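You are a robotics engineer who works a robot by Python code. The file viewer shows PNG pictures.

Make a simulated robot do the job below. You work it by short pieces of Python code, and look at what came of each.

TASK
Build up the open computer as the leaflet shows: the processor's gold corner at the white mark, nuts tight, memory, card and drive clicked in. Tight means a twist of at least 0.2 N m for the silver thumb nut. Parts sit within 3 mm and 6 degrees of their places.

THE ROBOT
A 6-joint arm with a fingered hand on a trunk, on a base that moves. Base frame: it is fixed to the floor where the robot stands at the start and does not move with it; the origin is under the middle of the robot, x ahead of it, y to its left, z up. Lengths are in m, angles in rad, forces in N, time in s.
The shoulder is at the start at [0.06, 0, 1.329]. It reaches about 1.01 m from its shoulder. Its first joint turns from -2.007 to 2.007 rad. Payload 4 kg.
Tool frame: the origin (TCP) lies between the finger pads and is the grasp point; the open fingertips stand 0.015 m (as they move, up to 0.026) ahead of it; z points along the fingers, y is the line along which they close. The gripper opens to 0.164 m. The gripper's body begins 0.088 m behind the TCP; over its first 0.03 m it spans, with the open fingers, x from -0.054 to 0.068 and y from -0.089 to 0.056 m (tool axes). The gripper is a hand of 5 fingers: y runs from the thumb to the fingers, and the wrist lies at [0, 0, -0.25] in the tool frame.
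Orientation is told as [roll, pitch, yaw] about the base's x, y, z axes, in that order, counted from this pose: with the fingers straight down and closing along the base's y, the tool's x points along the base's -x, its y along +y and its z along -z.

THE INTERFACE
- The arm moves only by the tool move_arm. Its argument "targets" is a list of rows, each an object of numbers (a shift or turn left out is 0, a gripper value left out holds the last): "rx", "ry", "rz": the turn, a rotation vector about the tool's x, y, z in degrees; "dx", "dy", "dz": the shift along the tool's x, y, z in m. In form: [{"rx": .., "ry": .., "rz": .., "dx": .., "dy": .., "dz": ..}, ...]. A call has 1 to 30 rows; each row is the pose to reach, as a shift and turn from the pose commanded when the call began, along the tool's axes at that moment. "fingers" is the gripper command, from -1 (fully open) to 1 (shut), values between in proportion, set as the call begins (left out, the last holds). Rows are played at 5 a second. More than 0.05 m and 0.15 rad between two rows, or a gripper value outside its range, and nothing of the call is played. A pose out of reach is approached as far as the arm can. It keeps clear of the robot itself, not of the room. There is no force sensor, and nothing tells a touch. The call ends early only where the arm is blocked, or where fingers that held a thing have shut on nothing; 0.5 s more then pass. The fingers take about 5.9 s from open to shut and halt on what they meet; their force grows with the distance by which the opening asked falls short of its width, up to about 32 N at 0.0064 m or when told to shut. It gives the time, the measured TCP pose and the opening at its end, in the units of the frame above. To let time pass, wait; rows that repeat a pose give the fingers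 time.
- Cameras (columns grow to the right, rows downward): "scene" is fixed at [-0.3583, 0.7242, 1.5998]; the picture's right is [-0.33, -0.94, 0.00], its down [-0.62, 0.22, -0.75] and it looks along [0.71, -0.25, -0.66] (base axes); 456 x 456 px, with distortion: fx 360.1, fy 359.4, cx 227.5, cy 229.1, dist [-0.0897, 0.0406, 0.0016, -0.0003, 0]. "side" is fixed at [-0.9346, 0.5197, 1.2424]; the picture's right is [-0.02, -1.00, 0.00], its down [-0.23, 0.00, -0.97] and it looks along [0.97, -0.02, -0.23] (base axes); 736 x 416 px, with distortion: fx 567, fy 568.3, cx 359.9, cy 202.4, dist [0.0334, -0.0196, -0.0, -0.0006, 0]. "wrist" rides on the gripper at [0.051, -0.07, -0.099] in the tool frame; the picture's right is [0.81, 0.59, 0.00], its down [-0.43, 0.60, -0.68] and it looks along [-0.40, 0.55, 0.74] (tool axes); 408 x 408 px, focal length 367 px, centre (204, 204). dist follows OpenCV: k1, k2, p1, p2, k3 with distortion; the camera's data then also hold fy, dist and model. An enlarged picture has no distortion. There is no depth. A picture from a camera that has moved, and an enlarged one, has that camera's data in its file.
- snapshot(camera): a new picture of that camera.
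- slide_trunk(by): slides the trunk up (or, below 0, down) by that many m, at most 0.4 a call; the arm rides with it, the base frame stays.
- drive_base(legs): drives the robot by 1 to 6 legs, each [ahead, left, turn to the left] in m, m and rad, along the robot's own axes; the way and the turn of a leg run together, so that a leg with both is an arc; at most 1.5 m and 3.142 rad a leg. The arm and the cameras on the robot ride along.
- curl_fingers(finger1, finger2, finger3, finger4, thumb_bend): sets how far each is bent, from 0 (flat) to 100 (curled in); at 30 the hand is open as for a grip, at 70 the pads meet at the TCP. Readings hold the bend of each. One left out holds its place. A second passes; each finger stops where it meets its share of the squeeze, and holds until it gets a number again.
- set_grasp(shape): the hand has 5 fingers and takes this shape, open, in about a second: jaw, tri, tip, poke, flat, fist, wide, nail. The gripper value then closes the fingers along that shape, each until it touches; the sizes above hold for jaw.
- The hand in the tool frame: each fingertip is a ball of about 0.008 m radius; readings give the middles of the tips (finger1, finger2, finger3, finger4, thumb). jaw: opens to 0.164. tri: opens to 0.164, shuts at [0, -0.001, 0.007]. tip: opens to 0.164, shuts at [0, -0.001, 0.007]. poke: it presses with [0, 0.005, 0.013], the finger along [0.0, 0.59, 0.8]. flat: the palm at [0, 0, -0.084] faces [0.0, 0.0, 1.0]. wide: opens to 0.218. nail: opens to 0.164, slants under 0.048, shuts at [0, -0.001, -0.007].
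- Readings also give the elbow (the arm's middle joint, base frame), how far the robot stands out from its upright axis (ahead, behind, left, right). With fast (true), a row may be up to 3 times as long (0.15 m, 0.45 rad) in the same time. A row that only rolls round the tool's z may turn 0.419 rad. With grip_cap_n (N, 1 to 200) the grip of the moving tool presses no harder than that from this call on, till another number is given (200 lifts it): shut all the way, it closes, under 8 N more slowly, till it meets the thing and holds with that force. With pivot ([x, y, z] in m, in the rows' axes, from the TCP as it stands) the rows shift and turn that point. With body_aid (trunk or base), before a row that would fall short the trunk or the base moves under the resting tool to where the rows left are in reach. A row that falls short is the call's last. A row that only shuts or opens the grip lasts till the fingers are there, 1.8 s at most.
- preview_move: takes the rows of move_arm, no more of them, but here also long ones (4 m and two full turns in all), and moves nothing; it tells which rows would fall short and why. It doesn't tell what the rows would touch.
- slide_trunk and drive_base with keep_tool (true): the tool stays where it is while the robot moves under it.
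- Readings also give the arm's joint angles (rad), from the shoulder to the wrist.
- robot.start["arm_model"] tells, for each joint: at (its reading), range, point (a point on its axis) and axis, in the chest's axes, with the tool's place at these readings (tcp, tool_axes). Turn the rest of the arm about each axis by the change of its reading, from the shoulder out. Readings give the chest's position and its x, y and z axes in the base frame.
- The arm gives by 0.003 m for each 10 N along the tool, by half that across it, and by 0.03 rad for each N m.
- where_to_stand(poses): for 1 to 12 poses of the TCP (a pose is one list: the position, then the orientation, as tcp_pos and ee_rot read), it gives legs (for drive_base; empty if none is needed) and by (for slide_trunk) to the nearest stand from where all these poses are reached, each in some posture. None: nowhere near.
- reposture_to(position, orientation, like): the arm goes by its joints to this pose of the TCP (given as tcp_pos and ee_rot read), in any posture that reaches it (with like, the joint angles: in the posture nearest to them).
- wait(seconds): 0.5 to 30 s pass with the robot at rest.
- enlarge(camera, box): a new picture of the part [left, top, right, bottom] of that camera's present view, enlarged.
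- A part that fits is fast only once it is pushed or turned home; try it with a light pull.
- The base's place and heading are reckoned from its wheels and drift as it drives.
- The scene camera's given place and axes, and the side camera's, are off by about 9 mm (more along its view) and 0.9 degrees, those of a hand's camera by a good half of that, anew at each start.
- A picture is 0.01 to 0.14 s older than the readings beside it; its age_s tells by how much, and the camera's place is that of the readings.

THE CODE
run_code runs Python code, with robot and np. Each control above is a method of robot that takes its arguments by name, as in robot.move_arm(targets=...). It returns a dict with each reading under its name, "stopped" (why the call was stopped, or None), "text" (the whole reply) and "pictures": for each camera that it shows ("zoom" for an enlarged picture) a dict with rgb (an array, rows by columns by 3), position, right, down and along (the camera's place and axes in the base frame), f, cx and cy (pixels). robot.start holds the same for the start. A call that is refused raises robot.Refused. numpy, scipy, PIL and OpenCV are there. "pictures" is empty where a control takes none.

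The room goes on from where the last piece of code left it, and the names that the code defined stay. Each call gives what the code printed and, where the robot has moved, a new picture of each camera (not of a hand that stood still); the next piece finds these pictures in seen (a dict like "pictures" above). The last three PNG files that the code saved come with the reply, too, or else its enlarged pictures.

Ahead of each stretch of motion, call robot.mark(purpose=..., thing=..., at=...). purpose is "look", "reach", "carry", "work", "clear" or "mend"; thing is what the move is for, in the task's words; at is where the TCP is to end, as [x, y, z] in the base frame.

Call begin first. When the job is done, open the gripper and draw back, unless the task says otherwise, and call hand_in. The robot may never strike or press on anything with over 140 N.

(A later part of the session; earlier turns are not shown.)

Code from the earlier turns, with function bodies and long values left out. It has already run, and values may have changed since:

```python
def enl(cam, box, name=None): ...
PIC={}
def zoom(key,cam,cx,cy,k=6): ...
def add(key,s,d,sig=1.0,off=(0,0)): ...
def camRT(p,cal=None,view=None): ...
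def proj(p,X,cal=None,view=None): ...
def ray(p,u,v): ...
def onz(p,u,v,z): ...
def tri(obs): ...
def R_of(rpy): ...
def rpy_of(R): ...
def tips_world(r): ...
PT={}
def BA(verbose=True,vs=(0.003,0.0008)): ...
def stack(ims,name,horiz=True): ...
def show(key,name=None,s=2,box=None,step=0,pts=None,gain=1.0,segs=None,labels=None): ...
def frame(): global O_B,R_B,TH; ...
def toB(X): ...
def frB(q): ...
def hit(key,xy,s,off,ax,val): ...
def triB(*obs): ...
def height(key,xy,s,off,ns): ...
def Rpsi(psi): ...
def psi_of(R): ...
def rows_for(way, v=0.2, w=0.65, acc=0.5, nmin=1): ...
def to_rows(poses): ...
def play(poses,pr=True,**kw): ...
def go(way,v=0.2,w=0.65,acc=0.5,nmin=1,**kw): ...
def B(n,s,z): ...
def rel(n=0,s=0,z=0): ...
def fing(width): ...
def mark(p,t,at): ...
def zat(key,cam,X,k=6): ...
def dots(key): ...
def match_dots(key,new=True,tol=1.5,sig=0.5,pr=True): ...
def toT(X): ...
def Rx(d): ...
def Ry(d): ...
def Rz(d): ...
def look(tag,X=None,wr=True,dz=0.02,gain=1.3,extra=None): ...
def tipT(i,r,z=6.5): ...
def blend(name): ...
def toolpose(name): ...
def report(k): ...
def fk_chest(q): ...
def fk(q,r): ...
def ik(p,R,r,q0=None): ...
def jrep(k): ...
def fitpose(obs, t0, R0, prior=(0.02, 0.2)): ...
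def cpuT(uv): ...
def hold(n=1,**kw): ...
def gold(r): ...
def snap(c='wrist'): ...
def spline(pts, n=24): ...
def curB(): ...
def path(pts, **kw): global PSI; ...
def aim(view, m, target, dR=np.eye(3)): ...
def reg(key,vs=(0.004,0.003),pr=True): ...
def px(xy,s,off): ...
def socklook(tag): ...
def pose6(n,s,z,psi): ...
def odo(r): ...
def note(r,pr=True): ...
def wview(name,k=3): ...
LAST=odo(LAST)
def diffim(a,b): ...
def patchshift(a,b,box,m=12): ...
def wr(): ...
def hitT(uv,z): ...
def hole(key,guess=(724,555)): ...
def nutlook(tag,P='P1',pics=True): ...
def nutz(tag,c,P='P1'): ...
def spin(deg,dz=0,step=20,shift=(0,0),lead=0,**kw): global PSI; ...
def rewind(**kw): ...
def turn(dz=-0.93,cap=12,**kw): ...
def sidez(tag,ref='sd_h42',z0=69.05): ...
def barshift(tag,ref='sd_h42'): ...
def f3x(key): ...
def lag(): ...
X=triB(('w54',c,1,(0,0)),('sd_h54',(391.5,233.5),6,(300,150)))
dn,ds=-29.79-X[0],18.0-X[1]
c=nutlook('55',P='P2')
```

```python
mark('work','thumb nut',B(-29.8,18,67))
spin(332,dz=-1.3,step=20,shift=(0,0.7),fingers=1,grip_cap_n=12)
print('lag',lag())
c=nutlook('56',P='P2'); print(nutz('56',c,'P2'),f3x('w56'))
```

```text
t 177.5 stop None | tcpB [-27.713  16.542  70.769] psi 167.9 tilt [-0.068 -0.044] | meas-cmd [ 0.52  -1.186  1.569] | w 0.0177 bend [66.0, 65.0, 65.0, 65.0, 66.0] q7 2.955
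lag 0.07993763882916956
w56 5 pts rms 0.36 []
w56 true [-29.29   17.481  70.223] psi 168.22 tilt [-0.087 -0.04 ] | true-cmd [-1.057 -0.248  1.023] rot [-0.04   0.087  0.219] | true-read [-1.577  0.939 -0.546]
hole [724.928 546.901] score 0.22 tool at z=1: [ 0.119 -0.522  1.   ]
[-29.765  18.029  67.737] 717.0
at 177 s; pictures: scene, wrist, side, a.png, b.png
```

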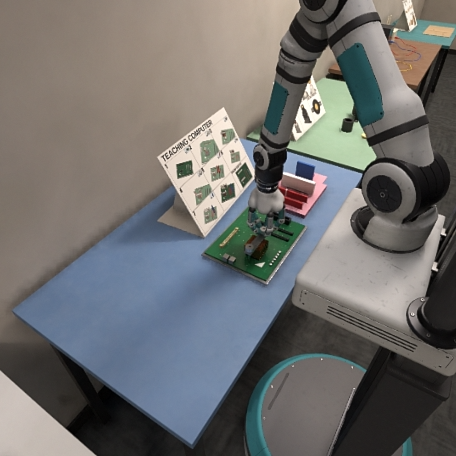

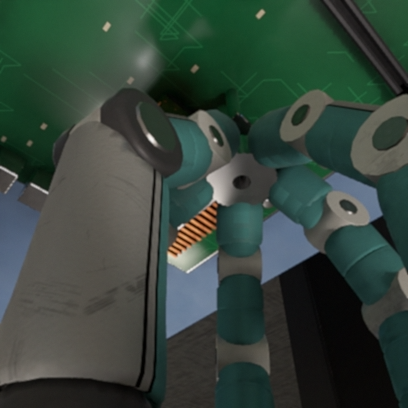

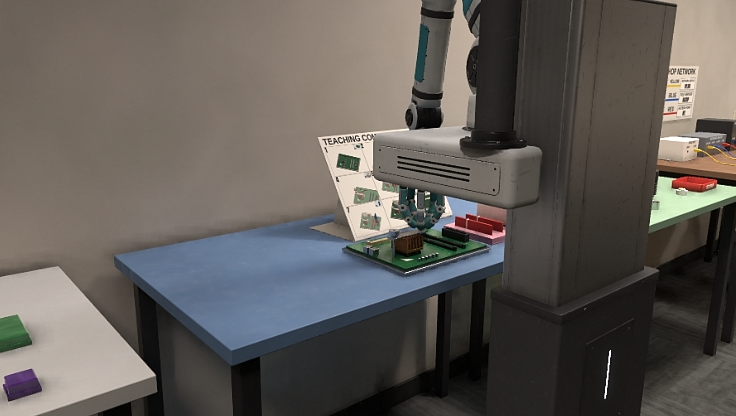

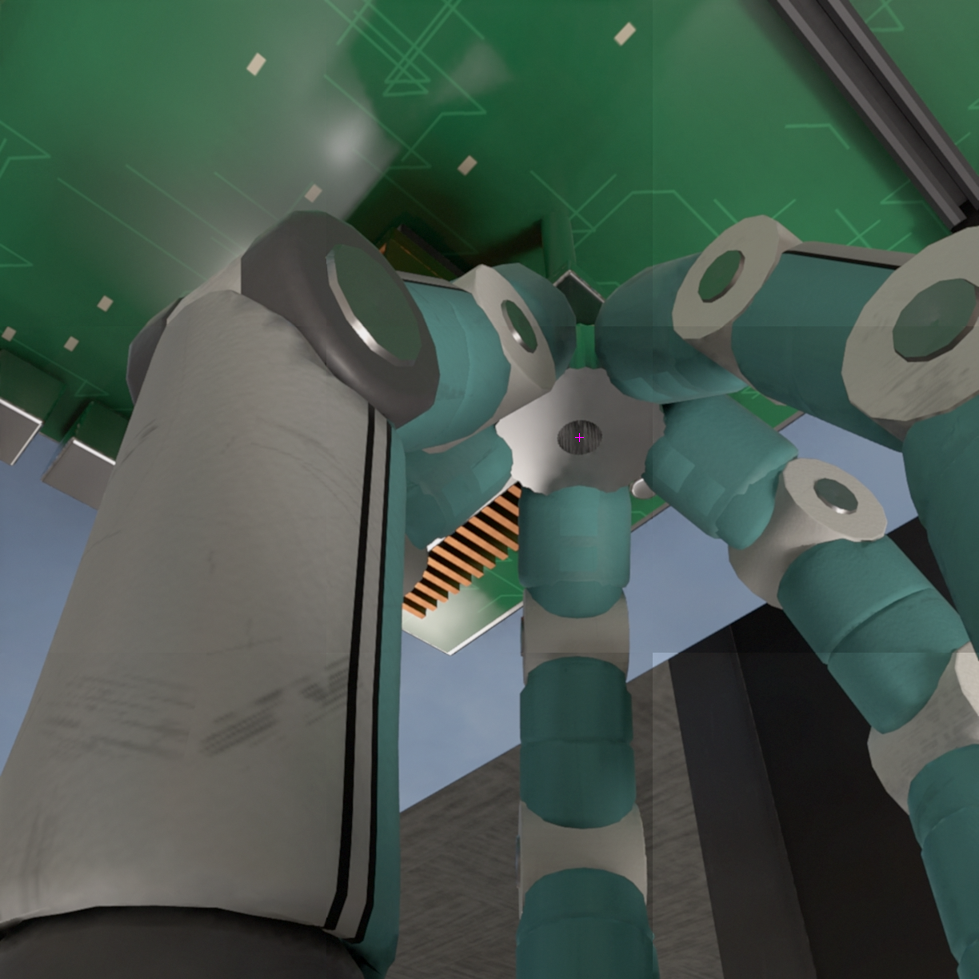

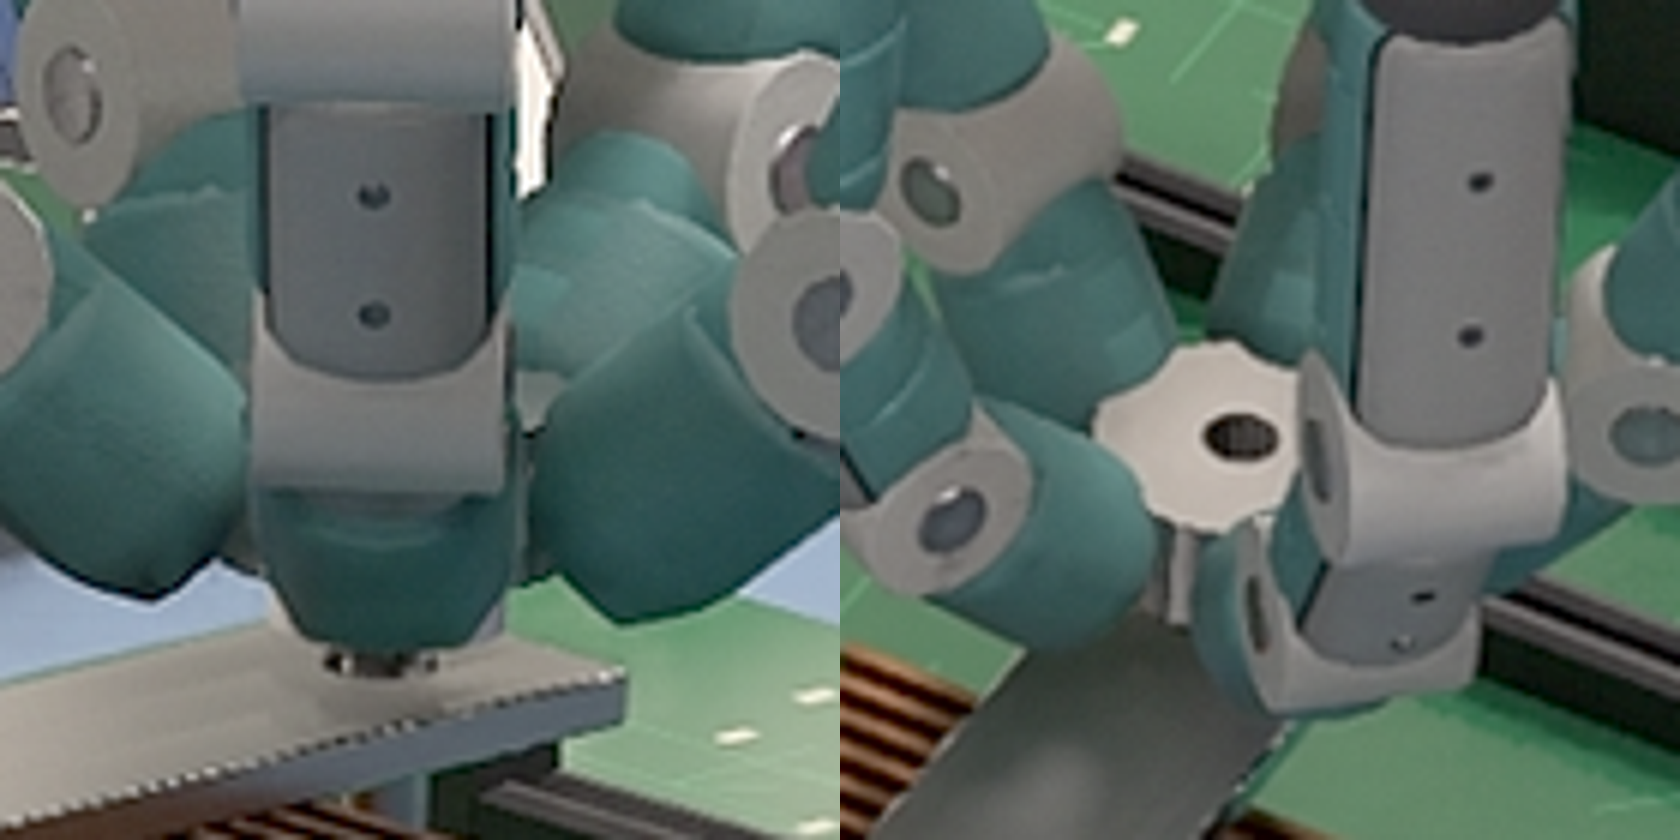

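```python
rewind(shift=(-0.3,0.3))
c=nutlook('57',P='P2'); print(nutz('57',c,'P2'))
```

```text
t 182.1 stop None | tcpB [-29.991  18.497  69.369] psi 143.7 tilt [-0.379  0.065] | meas-cmd [-1.457  0.469  0.169] | w 0.0324 bend [62.0, 62.0, 62.0, 62.0, 62.0] q7 -2.901
w57 3 pts rms 0.51 []
w57 true [-29.945  18.534  68.314] psi 143.64 tilt [-0.47  0.08] | true-cmd [-1.411  0.505 -0.886] rot [0.081 0.47  0.179] | true-read [ 0.046  0.037 -1.055]
hole [724.787 550.221] score 0.25 tool at z=1: [-0.158 -0.108  1.   ]
[-29.535  18.131  67.935]
at 182 s; pictures: scene, wrist, side, a.png, b.png
```

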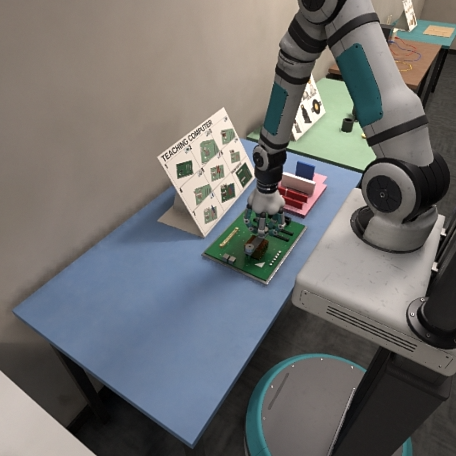

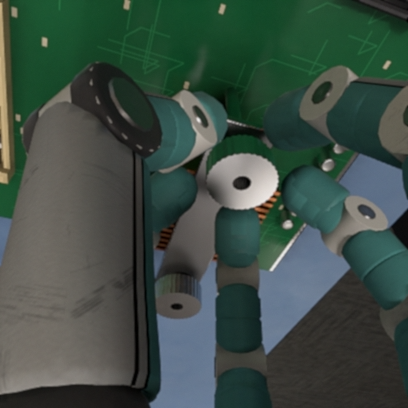

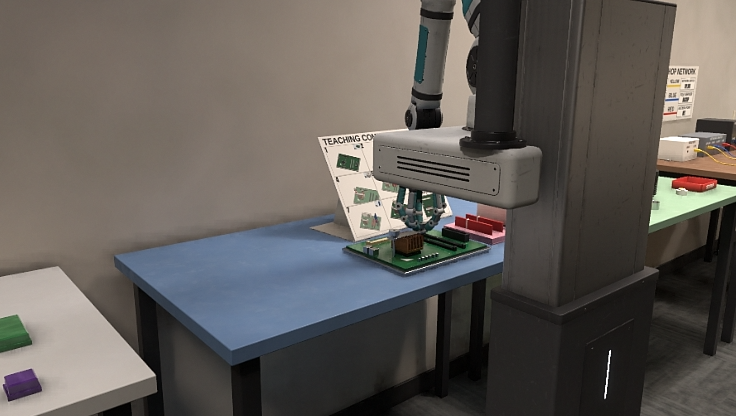

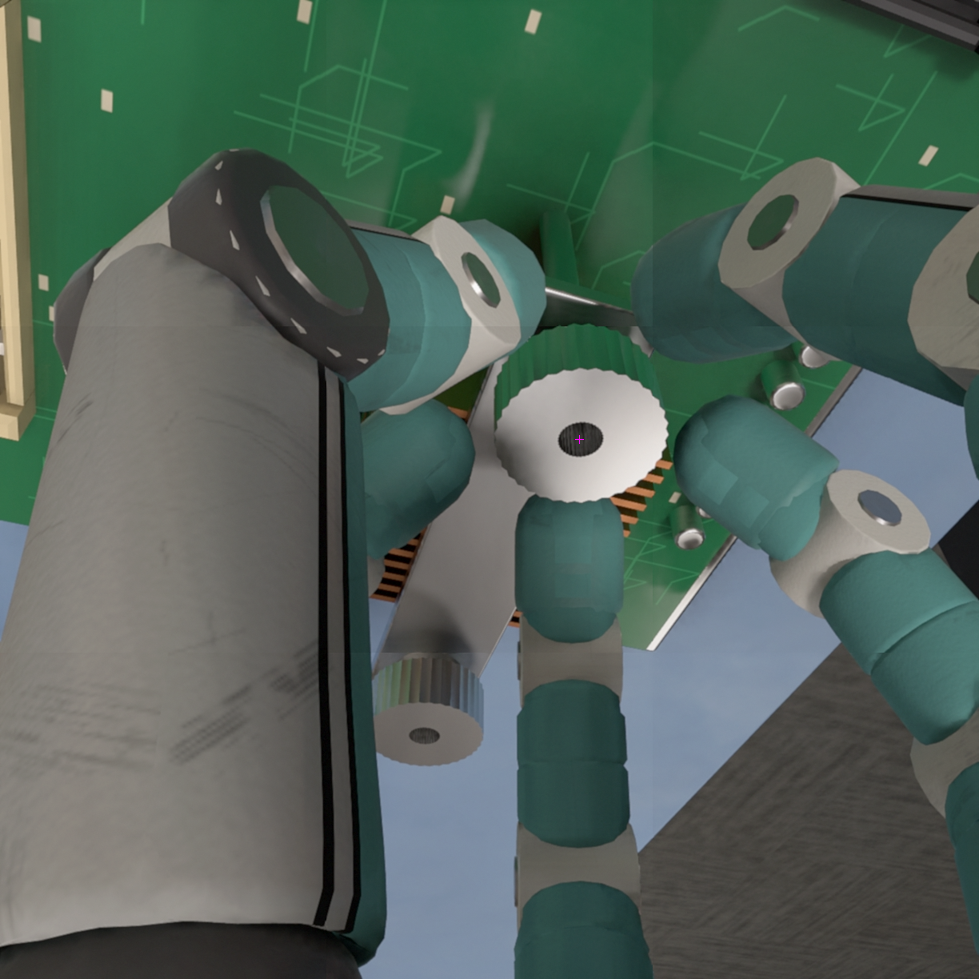

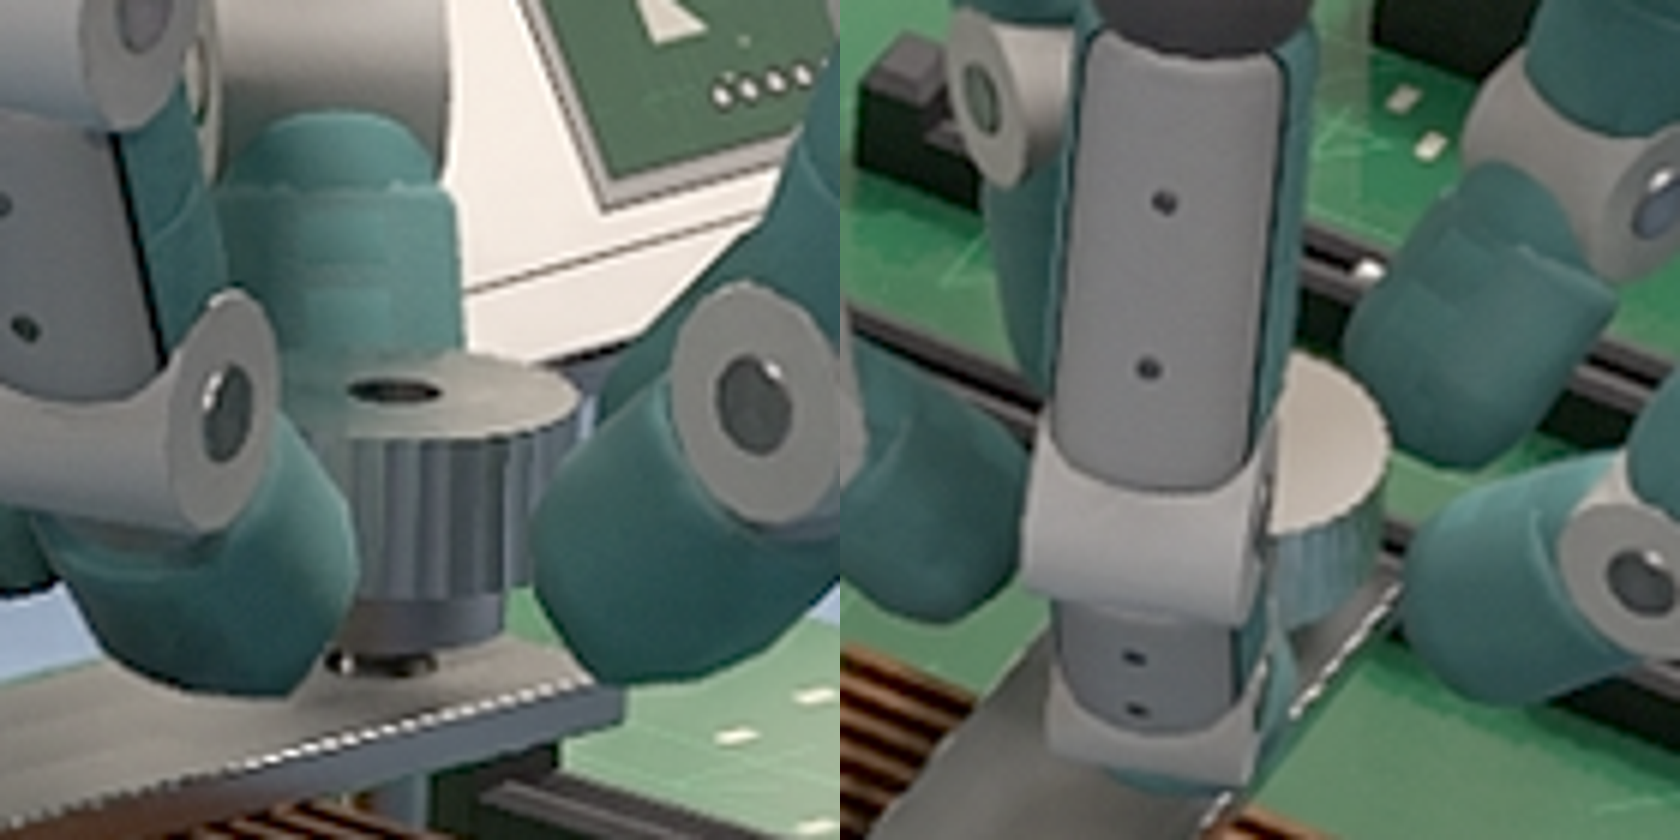

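```python
turn(dz=-0.8); print('lag',lag())
rewind(dz=1.3)
turn(dz=-0.9); print('lag',lag())
rewind()
c=nutlook('58',P='P2'); print(nutz('58',c,'P2'))
def sidez2(tag,ref='sd_h57',z0=68.05):
    sh=patchshift(PIC[ref]['rgb'],PIC['sd_h'+tag]['rgb'],[355,209,377,221],14); return z0-sh[1]*0.418,sh
print(sidez2('58'))
```

```text
t 187.4 stop None | tcpB [-28.663  18.714  69.469] psi 169.2 tilt [-0.056  0.011] | meas-cmd [-0.13   0.686  1.069] | w 0.017 bend [65.0, 65.0, 65.0, 66.0, 66.0] q7 2.925
lag 0.1945005470754157
t 192.0 stop None | tcpB [-29.398  18.277  70.469] psi 143.2 tilt [-0.195 -0.355] | meas-cmd [-0.864  0.249  0.769] | w 0.0329 bend [62.0, 62.0, 62.0, 62.0, 62.0] q7 -2.88
t 197.0 stop None | tcpB [-29.102  17.527  69.469] psi 169.9 tilt [0.01  0.056] | meas-cmd [-0.569 -0.501  0.669] | w 0.0196 bend [66.0, 66.0, 66.0, 66.0, 65.0] q7 2.904
lag 0.30909209655218245
t 201.6 stop None | tcpB [-29.568  19.184  69.669] psi 142.8 tilt [0.219 0.193] | meas-cmd [-1.035  1.155  0.869] | w 0.0324 bend [62.0, 62.0, 62.0, 62.0, 62.0] q7 -2.908
w58 4 pts rms 0.51 []
w58 true [-30.311  18.807  69.391] psi 142.81 tilt [0.024 0.162] | true-cmd [-1.778  0.778  0.591] rot [ 0.162 -0.025  0.029] | true-read [-0.743 -0.377 -0.278]
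hole [722.349 531.502] score 0.25 tool at z=1: [ 1.084 -2.627  1.   ]
[-29.681  18.053  66.063]
(np.float64(66.208550881505), array([-0.27 ,  4.405,  0.932]))
at 202 s; pictures: scene, wrist, side, a.png, b.png
```

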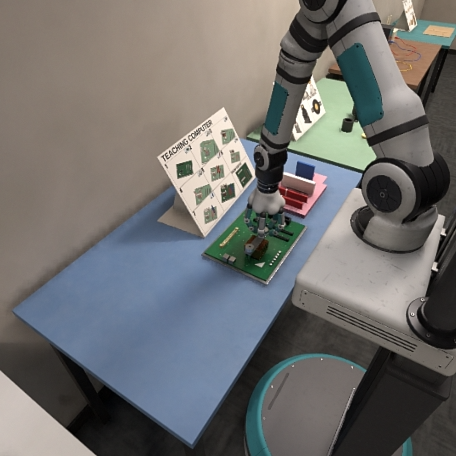

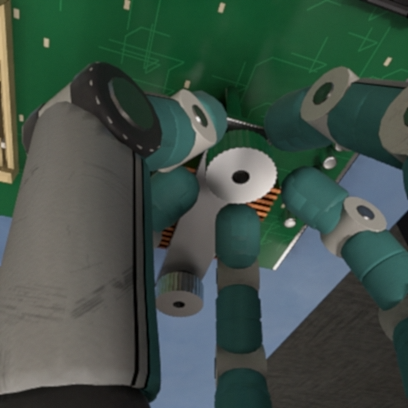

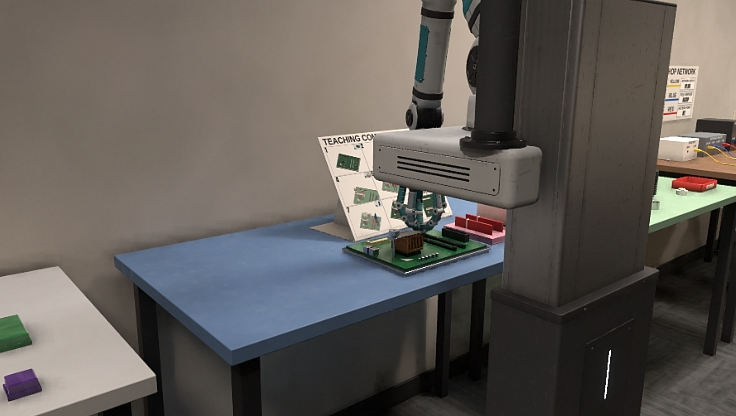

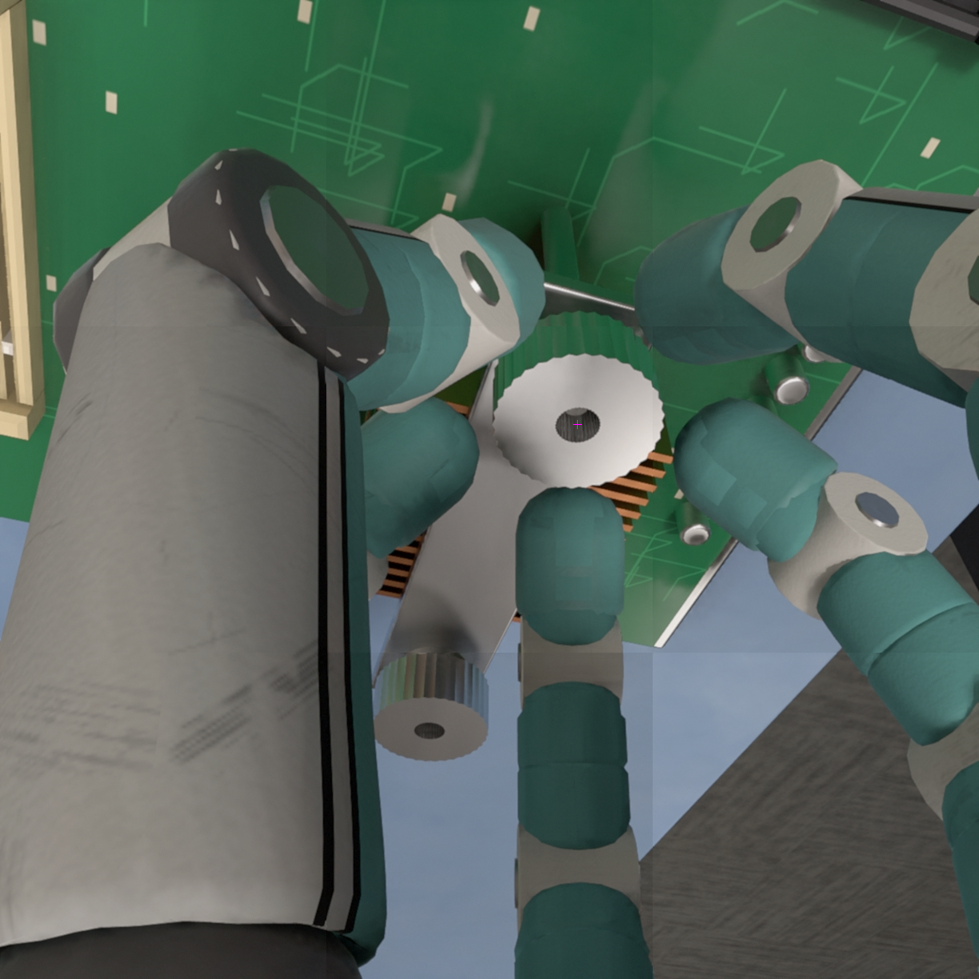

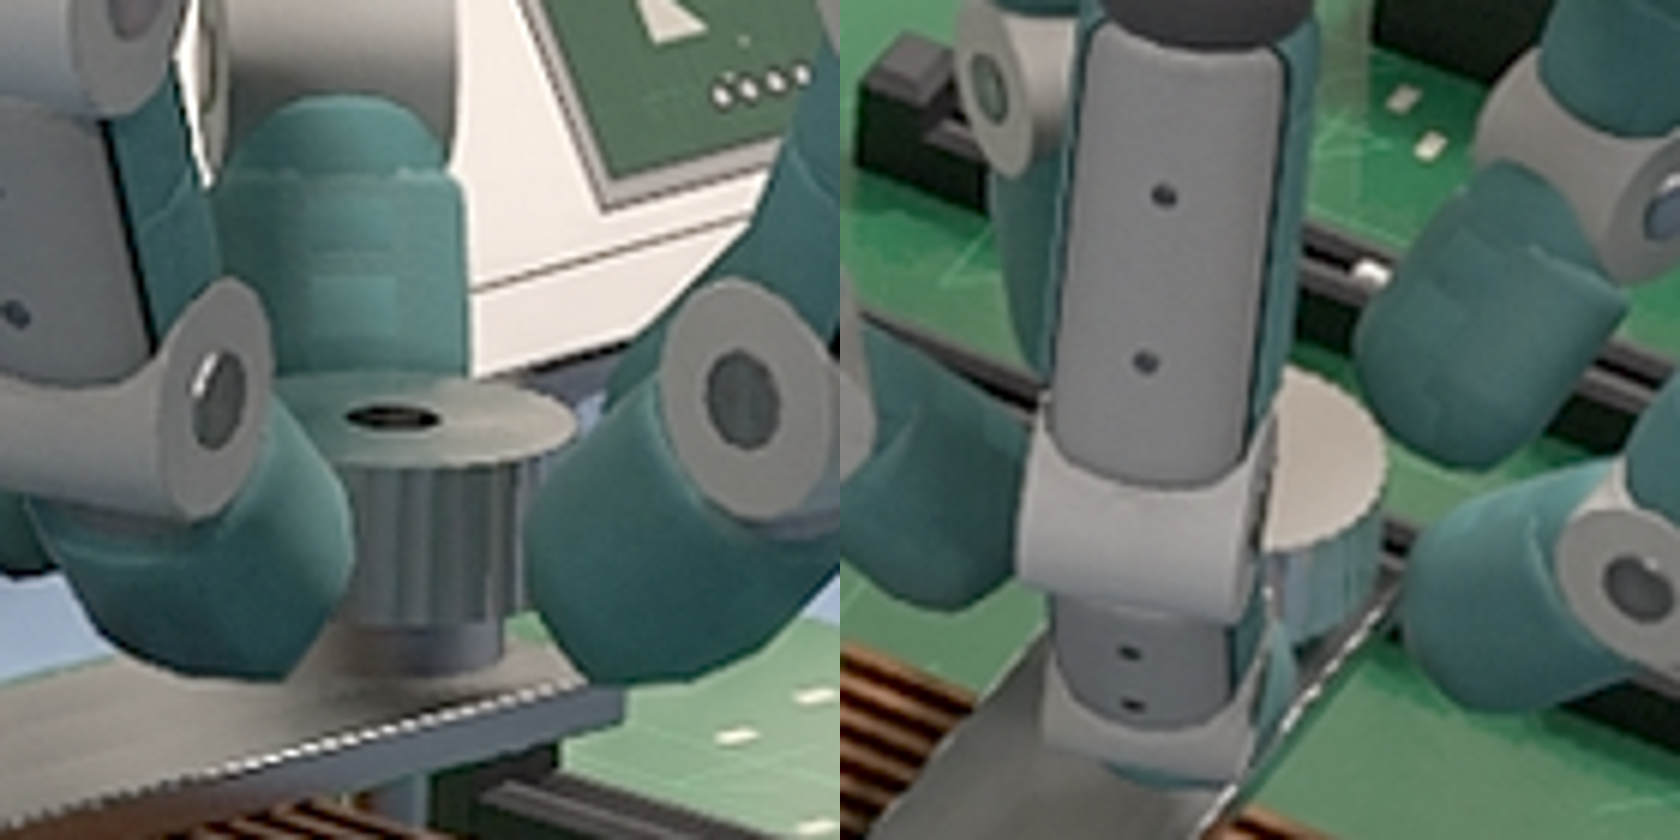

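```python
turn(dz=-0.95,shift=(0.1,-0.2)); print('lag',lag())
c=nutlook('59',P='P2',pics=False); print(nutz('59',c,'P2'),f3x('w59'))
rewind(dz=-0.7)
c=nutlook('60',P='P2'); print(nutz('60',c,'P2')); print(sidez2('60'))
```

```text
t 206.7 stop None | tcpB [-28.741  18.776  68.169] psi 168.3 tilt [0.058 0.281] | meas-cmd [-0.308  0.948  0.319] | w 0.018 bend [66.0, 66.0, 66.0, 65.0, 66.0] q7 2.923
lag -0.03468248251319835
w59 4 pts rms 0.23 []
w59 true [-29.88   18.175  67.548] psi 168.30 tilt [-0.015  0.245] | true-cmd [-1.447  0.347 -0.302] rot [0.245 0.015 0.011] | true-read [-1.139 -0.601 -0.621]
hole [725.449 540.151] score 0.16 tool at z=1: [ 0.699 -1.34   1.   ]
[-29.742  18.058  64.931] 713.5
t 211.4 stop None | tcpB [-28.194  18.979  67.669] psi 142.0 tilt [0.106 0.135] | meas-cmd [0.239 1.15  0.519] | w 0.0329 bend [62.0, 62.0, 62.0, 62.0, 62.0] q7 -2.896
w60 4 pts rms 0.47 []
w60 true [-29.312  18.469  67.04 ] psi 142.00 tilt [0.035 0.114] | true-cmd [-0.879  0.64  -0.11 ] rot [ 0.114 -0.035  0.085] | true-read [-1.118 -0.51  -0.629]
hole [729.837 543.439] score 0.25 tool at z=1: [ 0.853 -0.63   1.   ]
[-29.649  18.068  65.159]
(np.float64(65.25061539590358), array([-0.02 ,  6.697,  0.943]))
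at 211 s; pictures: scene, wrist, side, a.png, b.png
```

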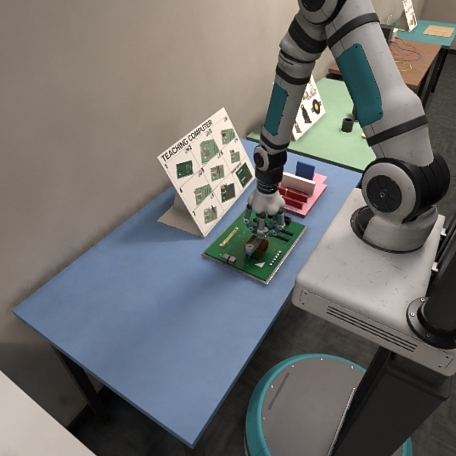

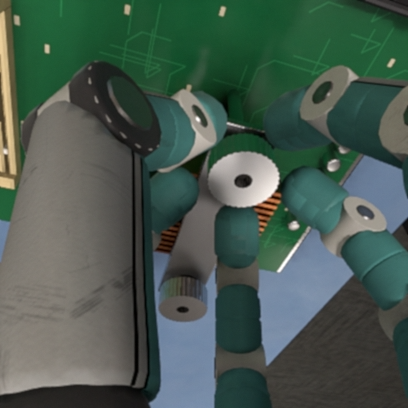

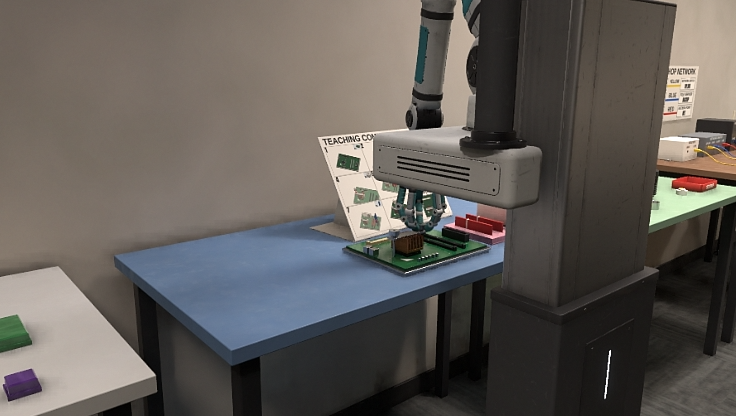

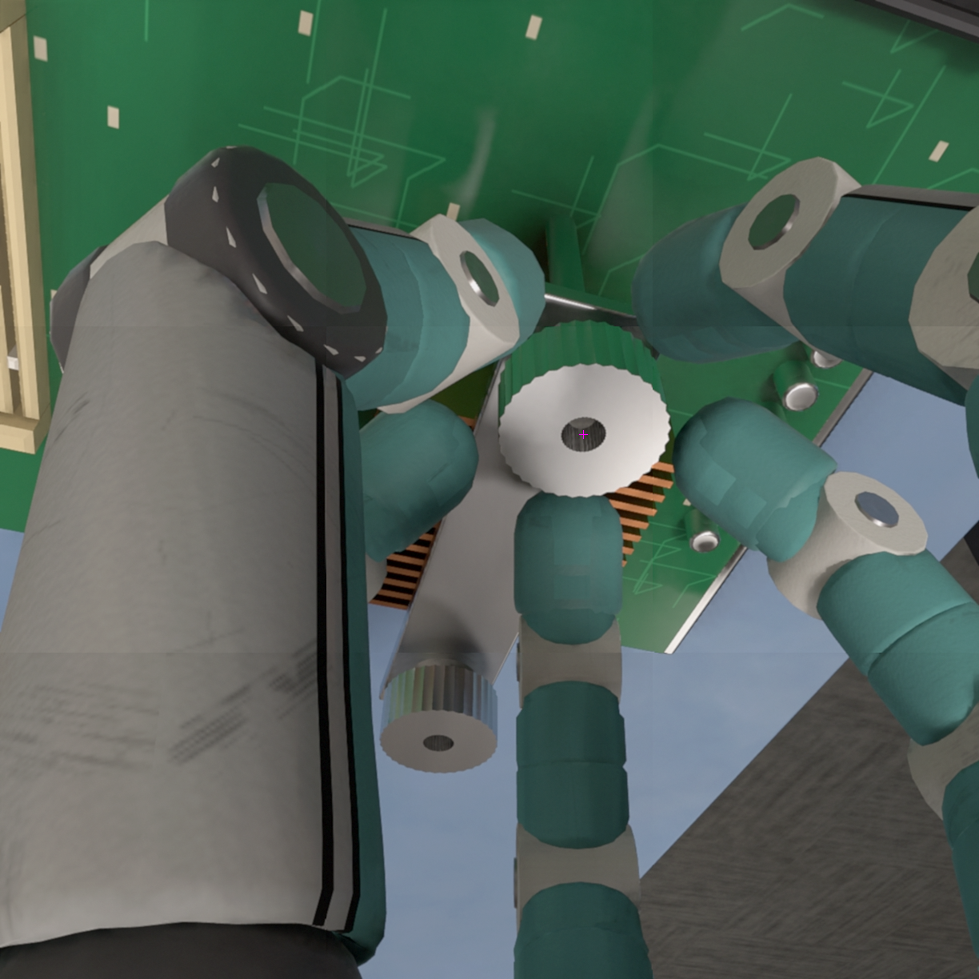

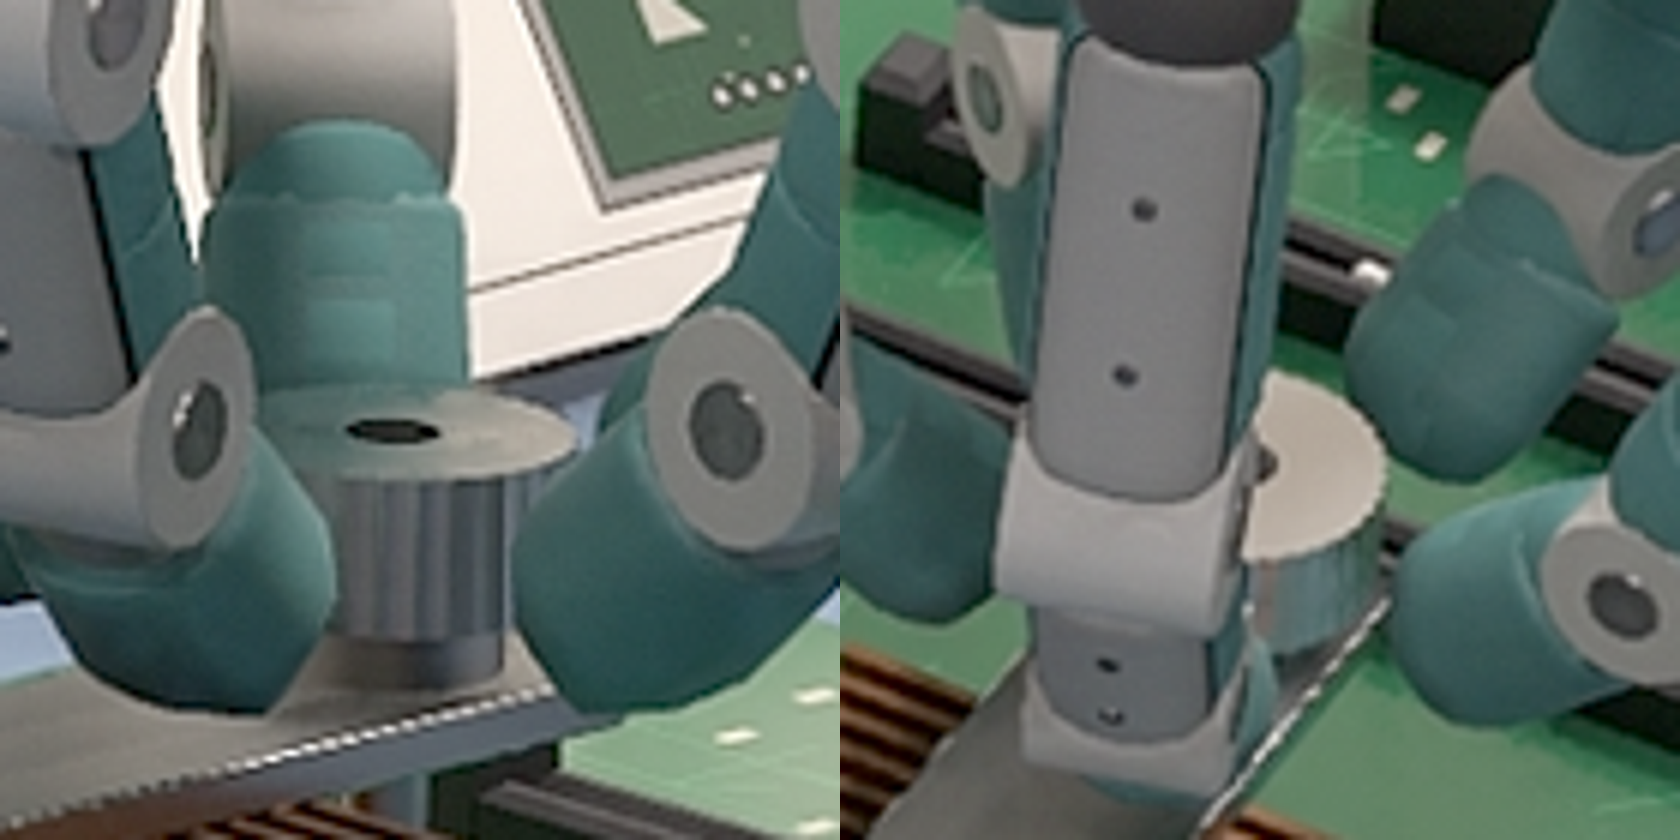

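```python
spin(78,dz=-0.2,step=12,lead=1,shift=(-0.3,-0.3),fingers=1,grip_cap_n=20)
print('lag',lag(),LAST['fingertips'])
c=nutlook('61',P='P2'); print(nutz('61',c,'P2'),f3x('w61')); print(sidez2('61'))
```

```text
t 214.5 stop None | tcpB [-30.07   17.919  67.169] psi 63.6 tilt [ 0.308 -0.025] | meas-cmd [-1.336  0.391  0.219] | w 0.0187 bend [66.0, 66.0, 65.0, 66.0, 65.0] q7 -1.527
lag 0.3350392105539978 [[0.0153, -0.0062, 0.0045], [0.0109, 0.0121, 0.0058], [-0.0113, 0.014, 0.0071], [-0.0146, -0.0055, 0.0057], [0.0002, -0.0164, 0.0057]]
w61 7 pts rms 0.30 []
w61 true [-29.593  17.869  65.675] psi 63.64 tilt [0.263 0.095] | true-cmd [-0.859  0.341 -1.275] rot [ 0.096 -0.263 -0.276] | true-read [ 0.477 -0.05  -1.494]
hole [728.919 551.869] score 0.12 tool at z=1: [0.1   0.382 1.   ]
[-29.809  18.034  65.12 ] 709.0
(np.float64(65.05857320985197), array([0.019, 7.157, 0.854]))
at 214 s; pictures: scene, wrist, side, a.png, b.png
```

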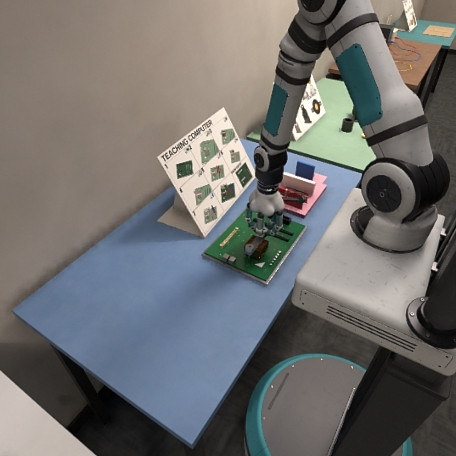

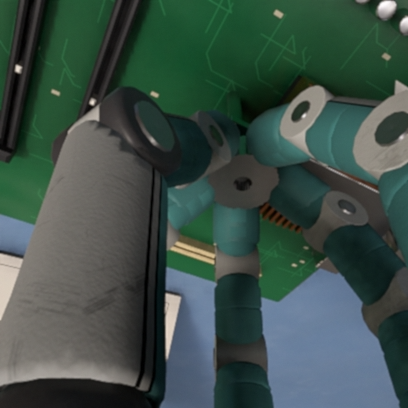

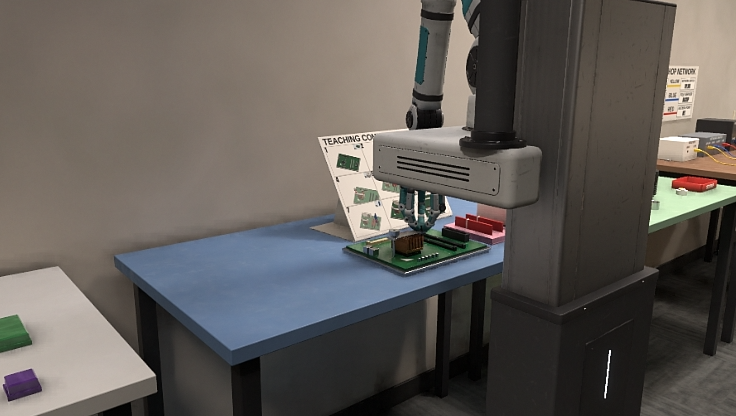

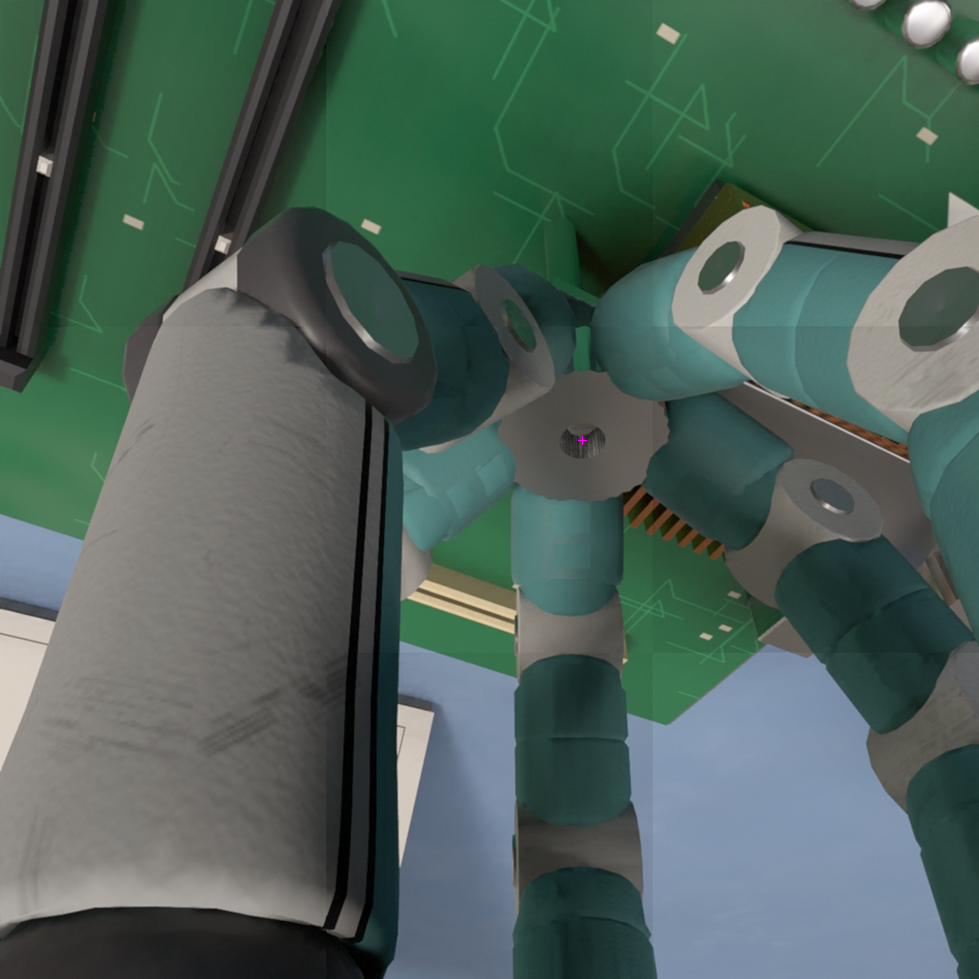

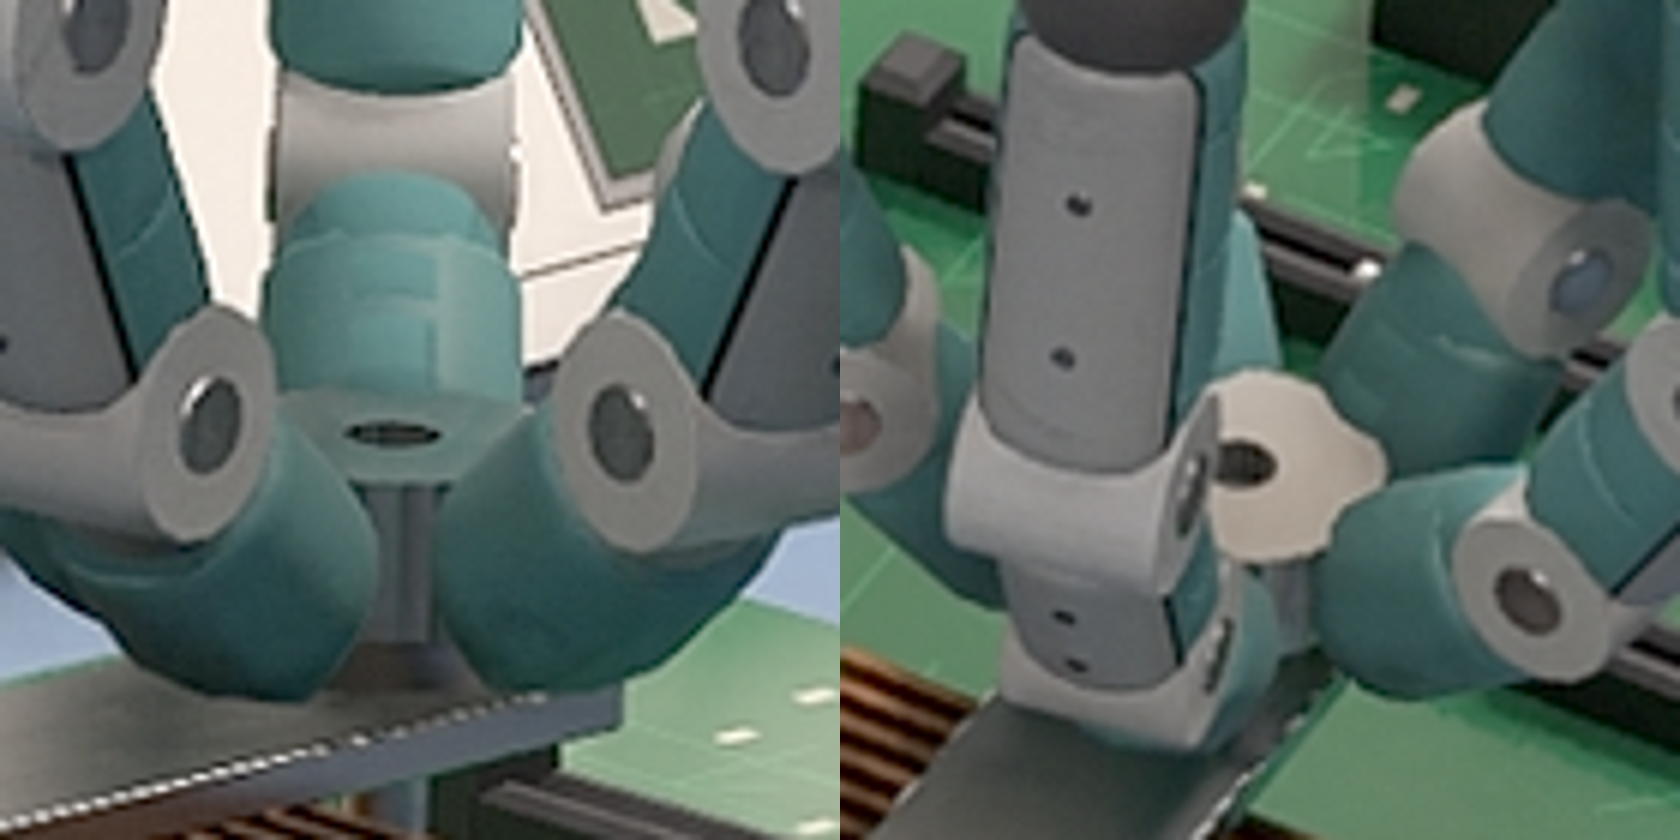

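```python
spin(72,dz=-0.1,step=12)
print('lag',lag(),LAST['fingertips'])
c=nutlook('62',P='P2'); print(nutz('62',c,'P2'),f3x('w62')); print(sidez2('62'))
```

```text
t 216.8 stop None | tcpB [-30.351  17.888  67.169] psi -7.9 tilt [-0.088 -0.219] | meas-cmd [-1.617  0.36   0.319] | w 0.0187 bend [66.0, 66.0, 65.0, 66.0, 65.0] q7 -0.244
lag -0.21672154861788956 [[0.0161, -0.006, 0.0061], [0.0104, 0.0143, 0.0055], [-0.01, 0.014, 0.0064], [-0.0146, -0.0055, 0.0057], [0.0002, -0.0164, 0.0057]]
w62 7 pts rms 0.13 []
w62 true [-29.913  17.786  65.692] psi -7.84 tilt [-0.074 -0.235] | true-cmd [-1.179  0.258 -1.158] rot [-0.235  0.074  0.244] | true-read [ 0.438 -0.102 -1.477]
hole [729.331 551.232] score 0.19 tool at z=1: [0.19  0.328 1.   ]
[-29.749  18.056  64.963] 711.5
(np.float64(64.83768961936235), array([-0.091,  7.685,  0.781]))
at 217 s; pictures: scene, wrist, side, a.png, b.png
```

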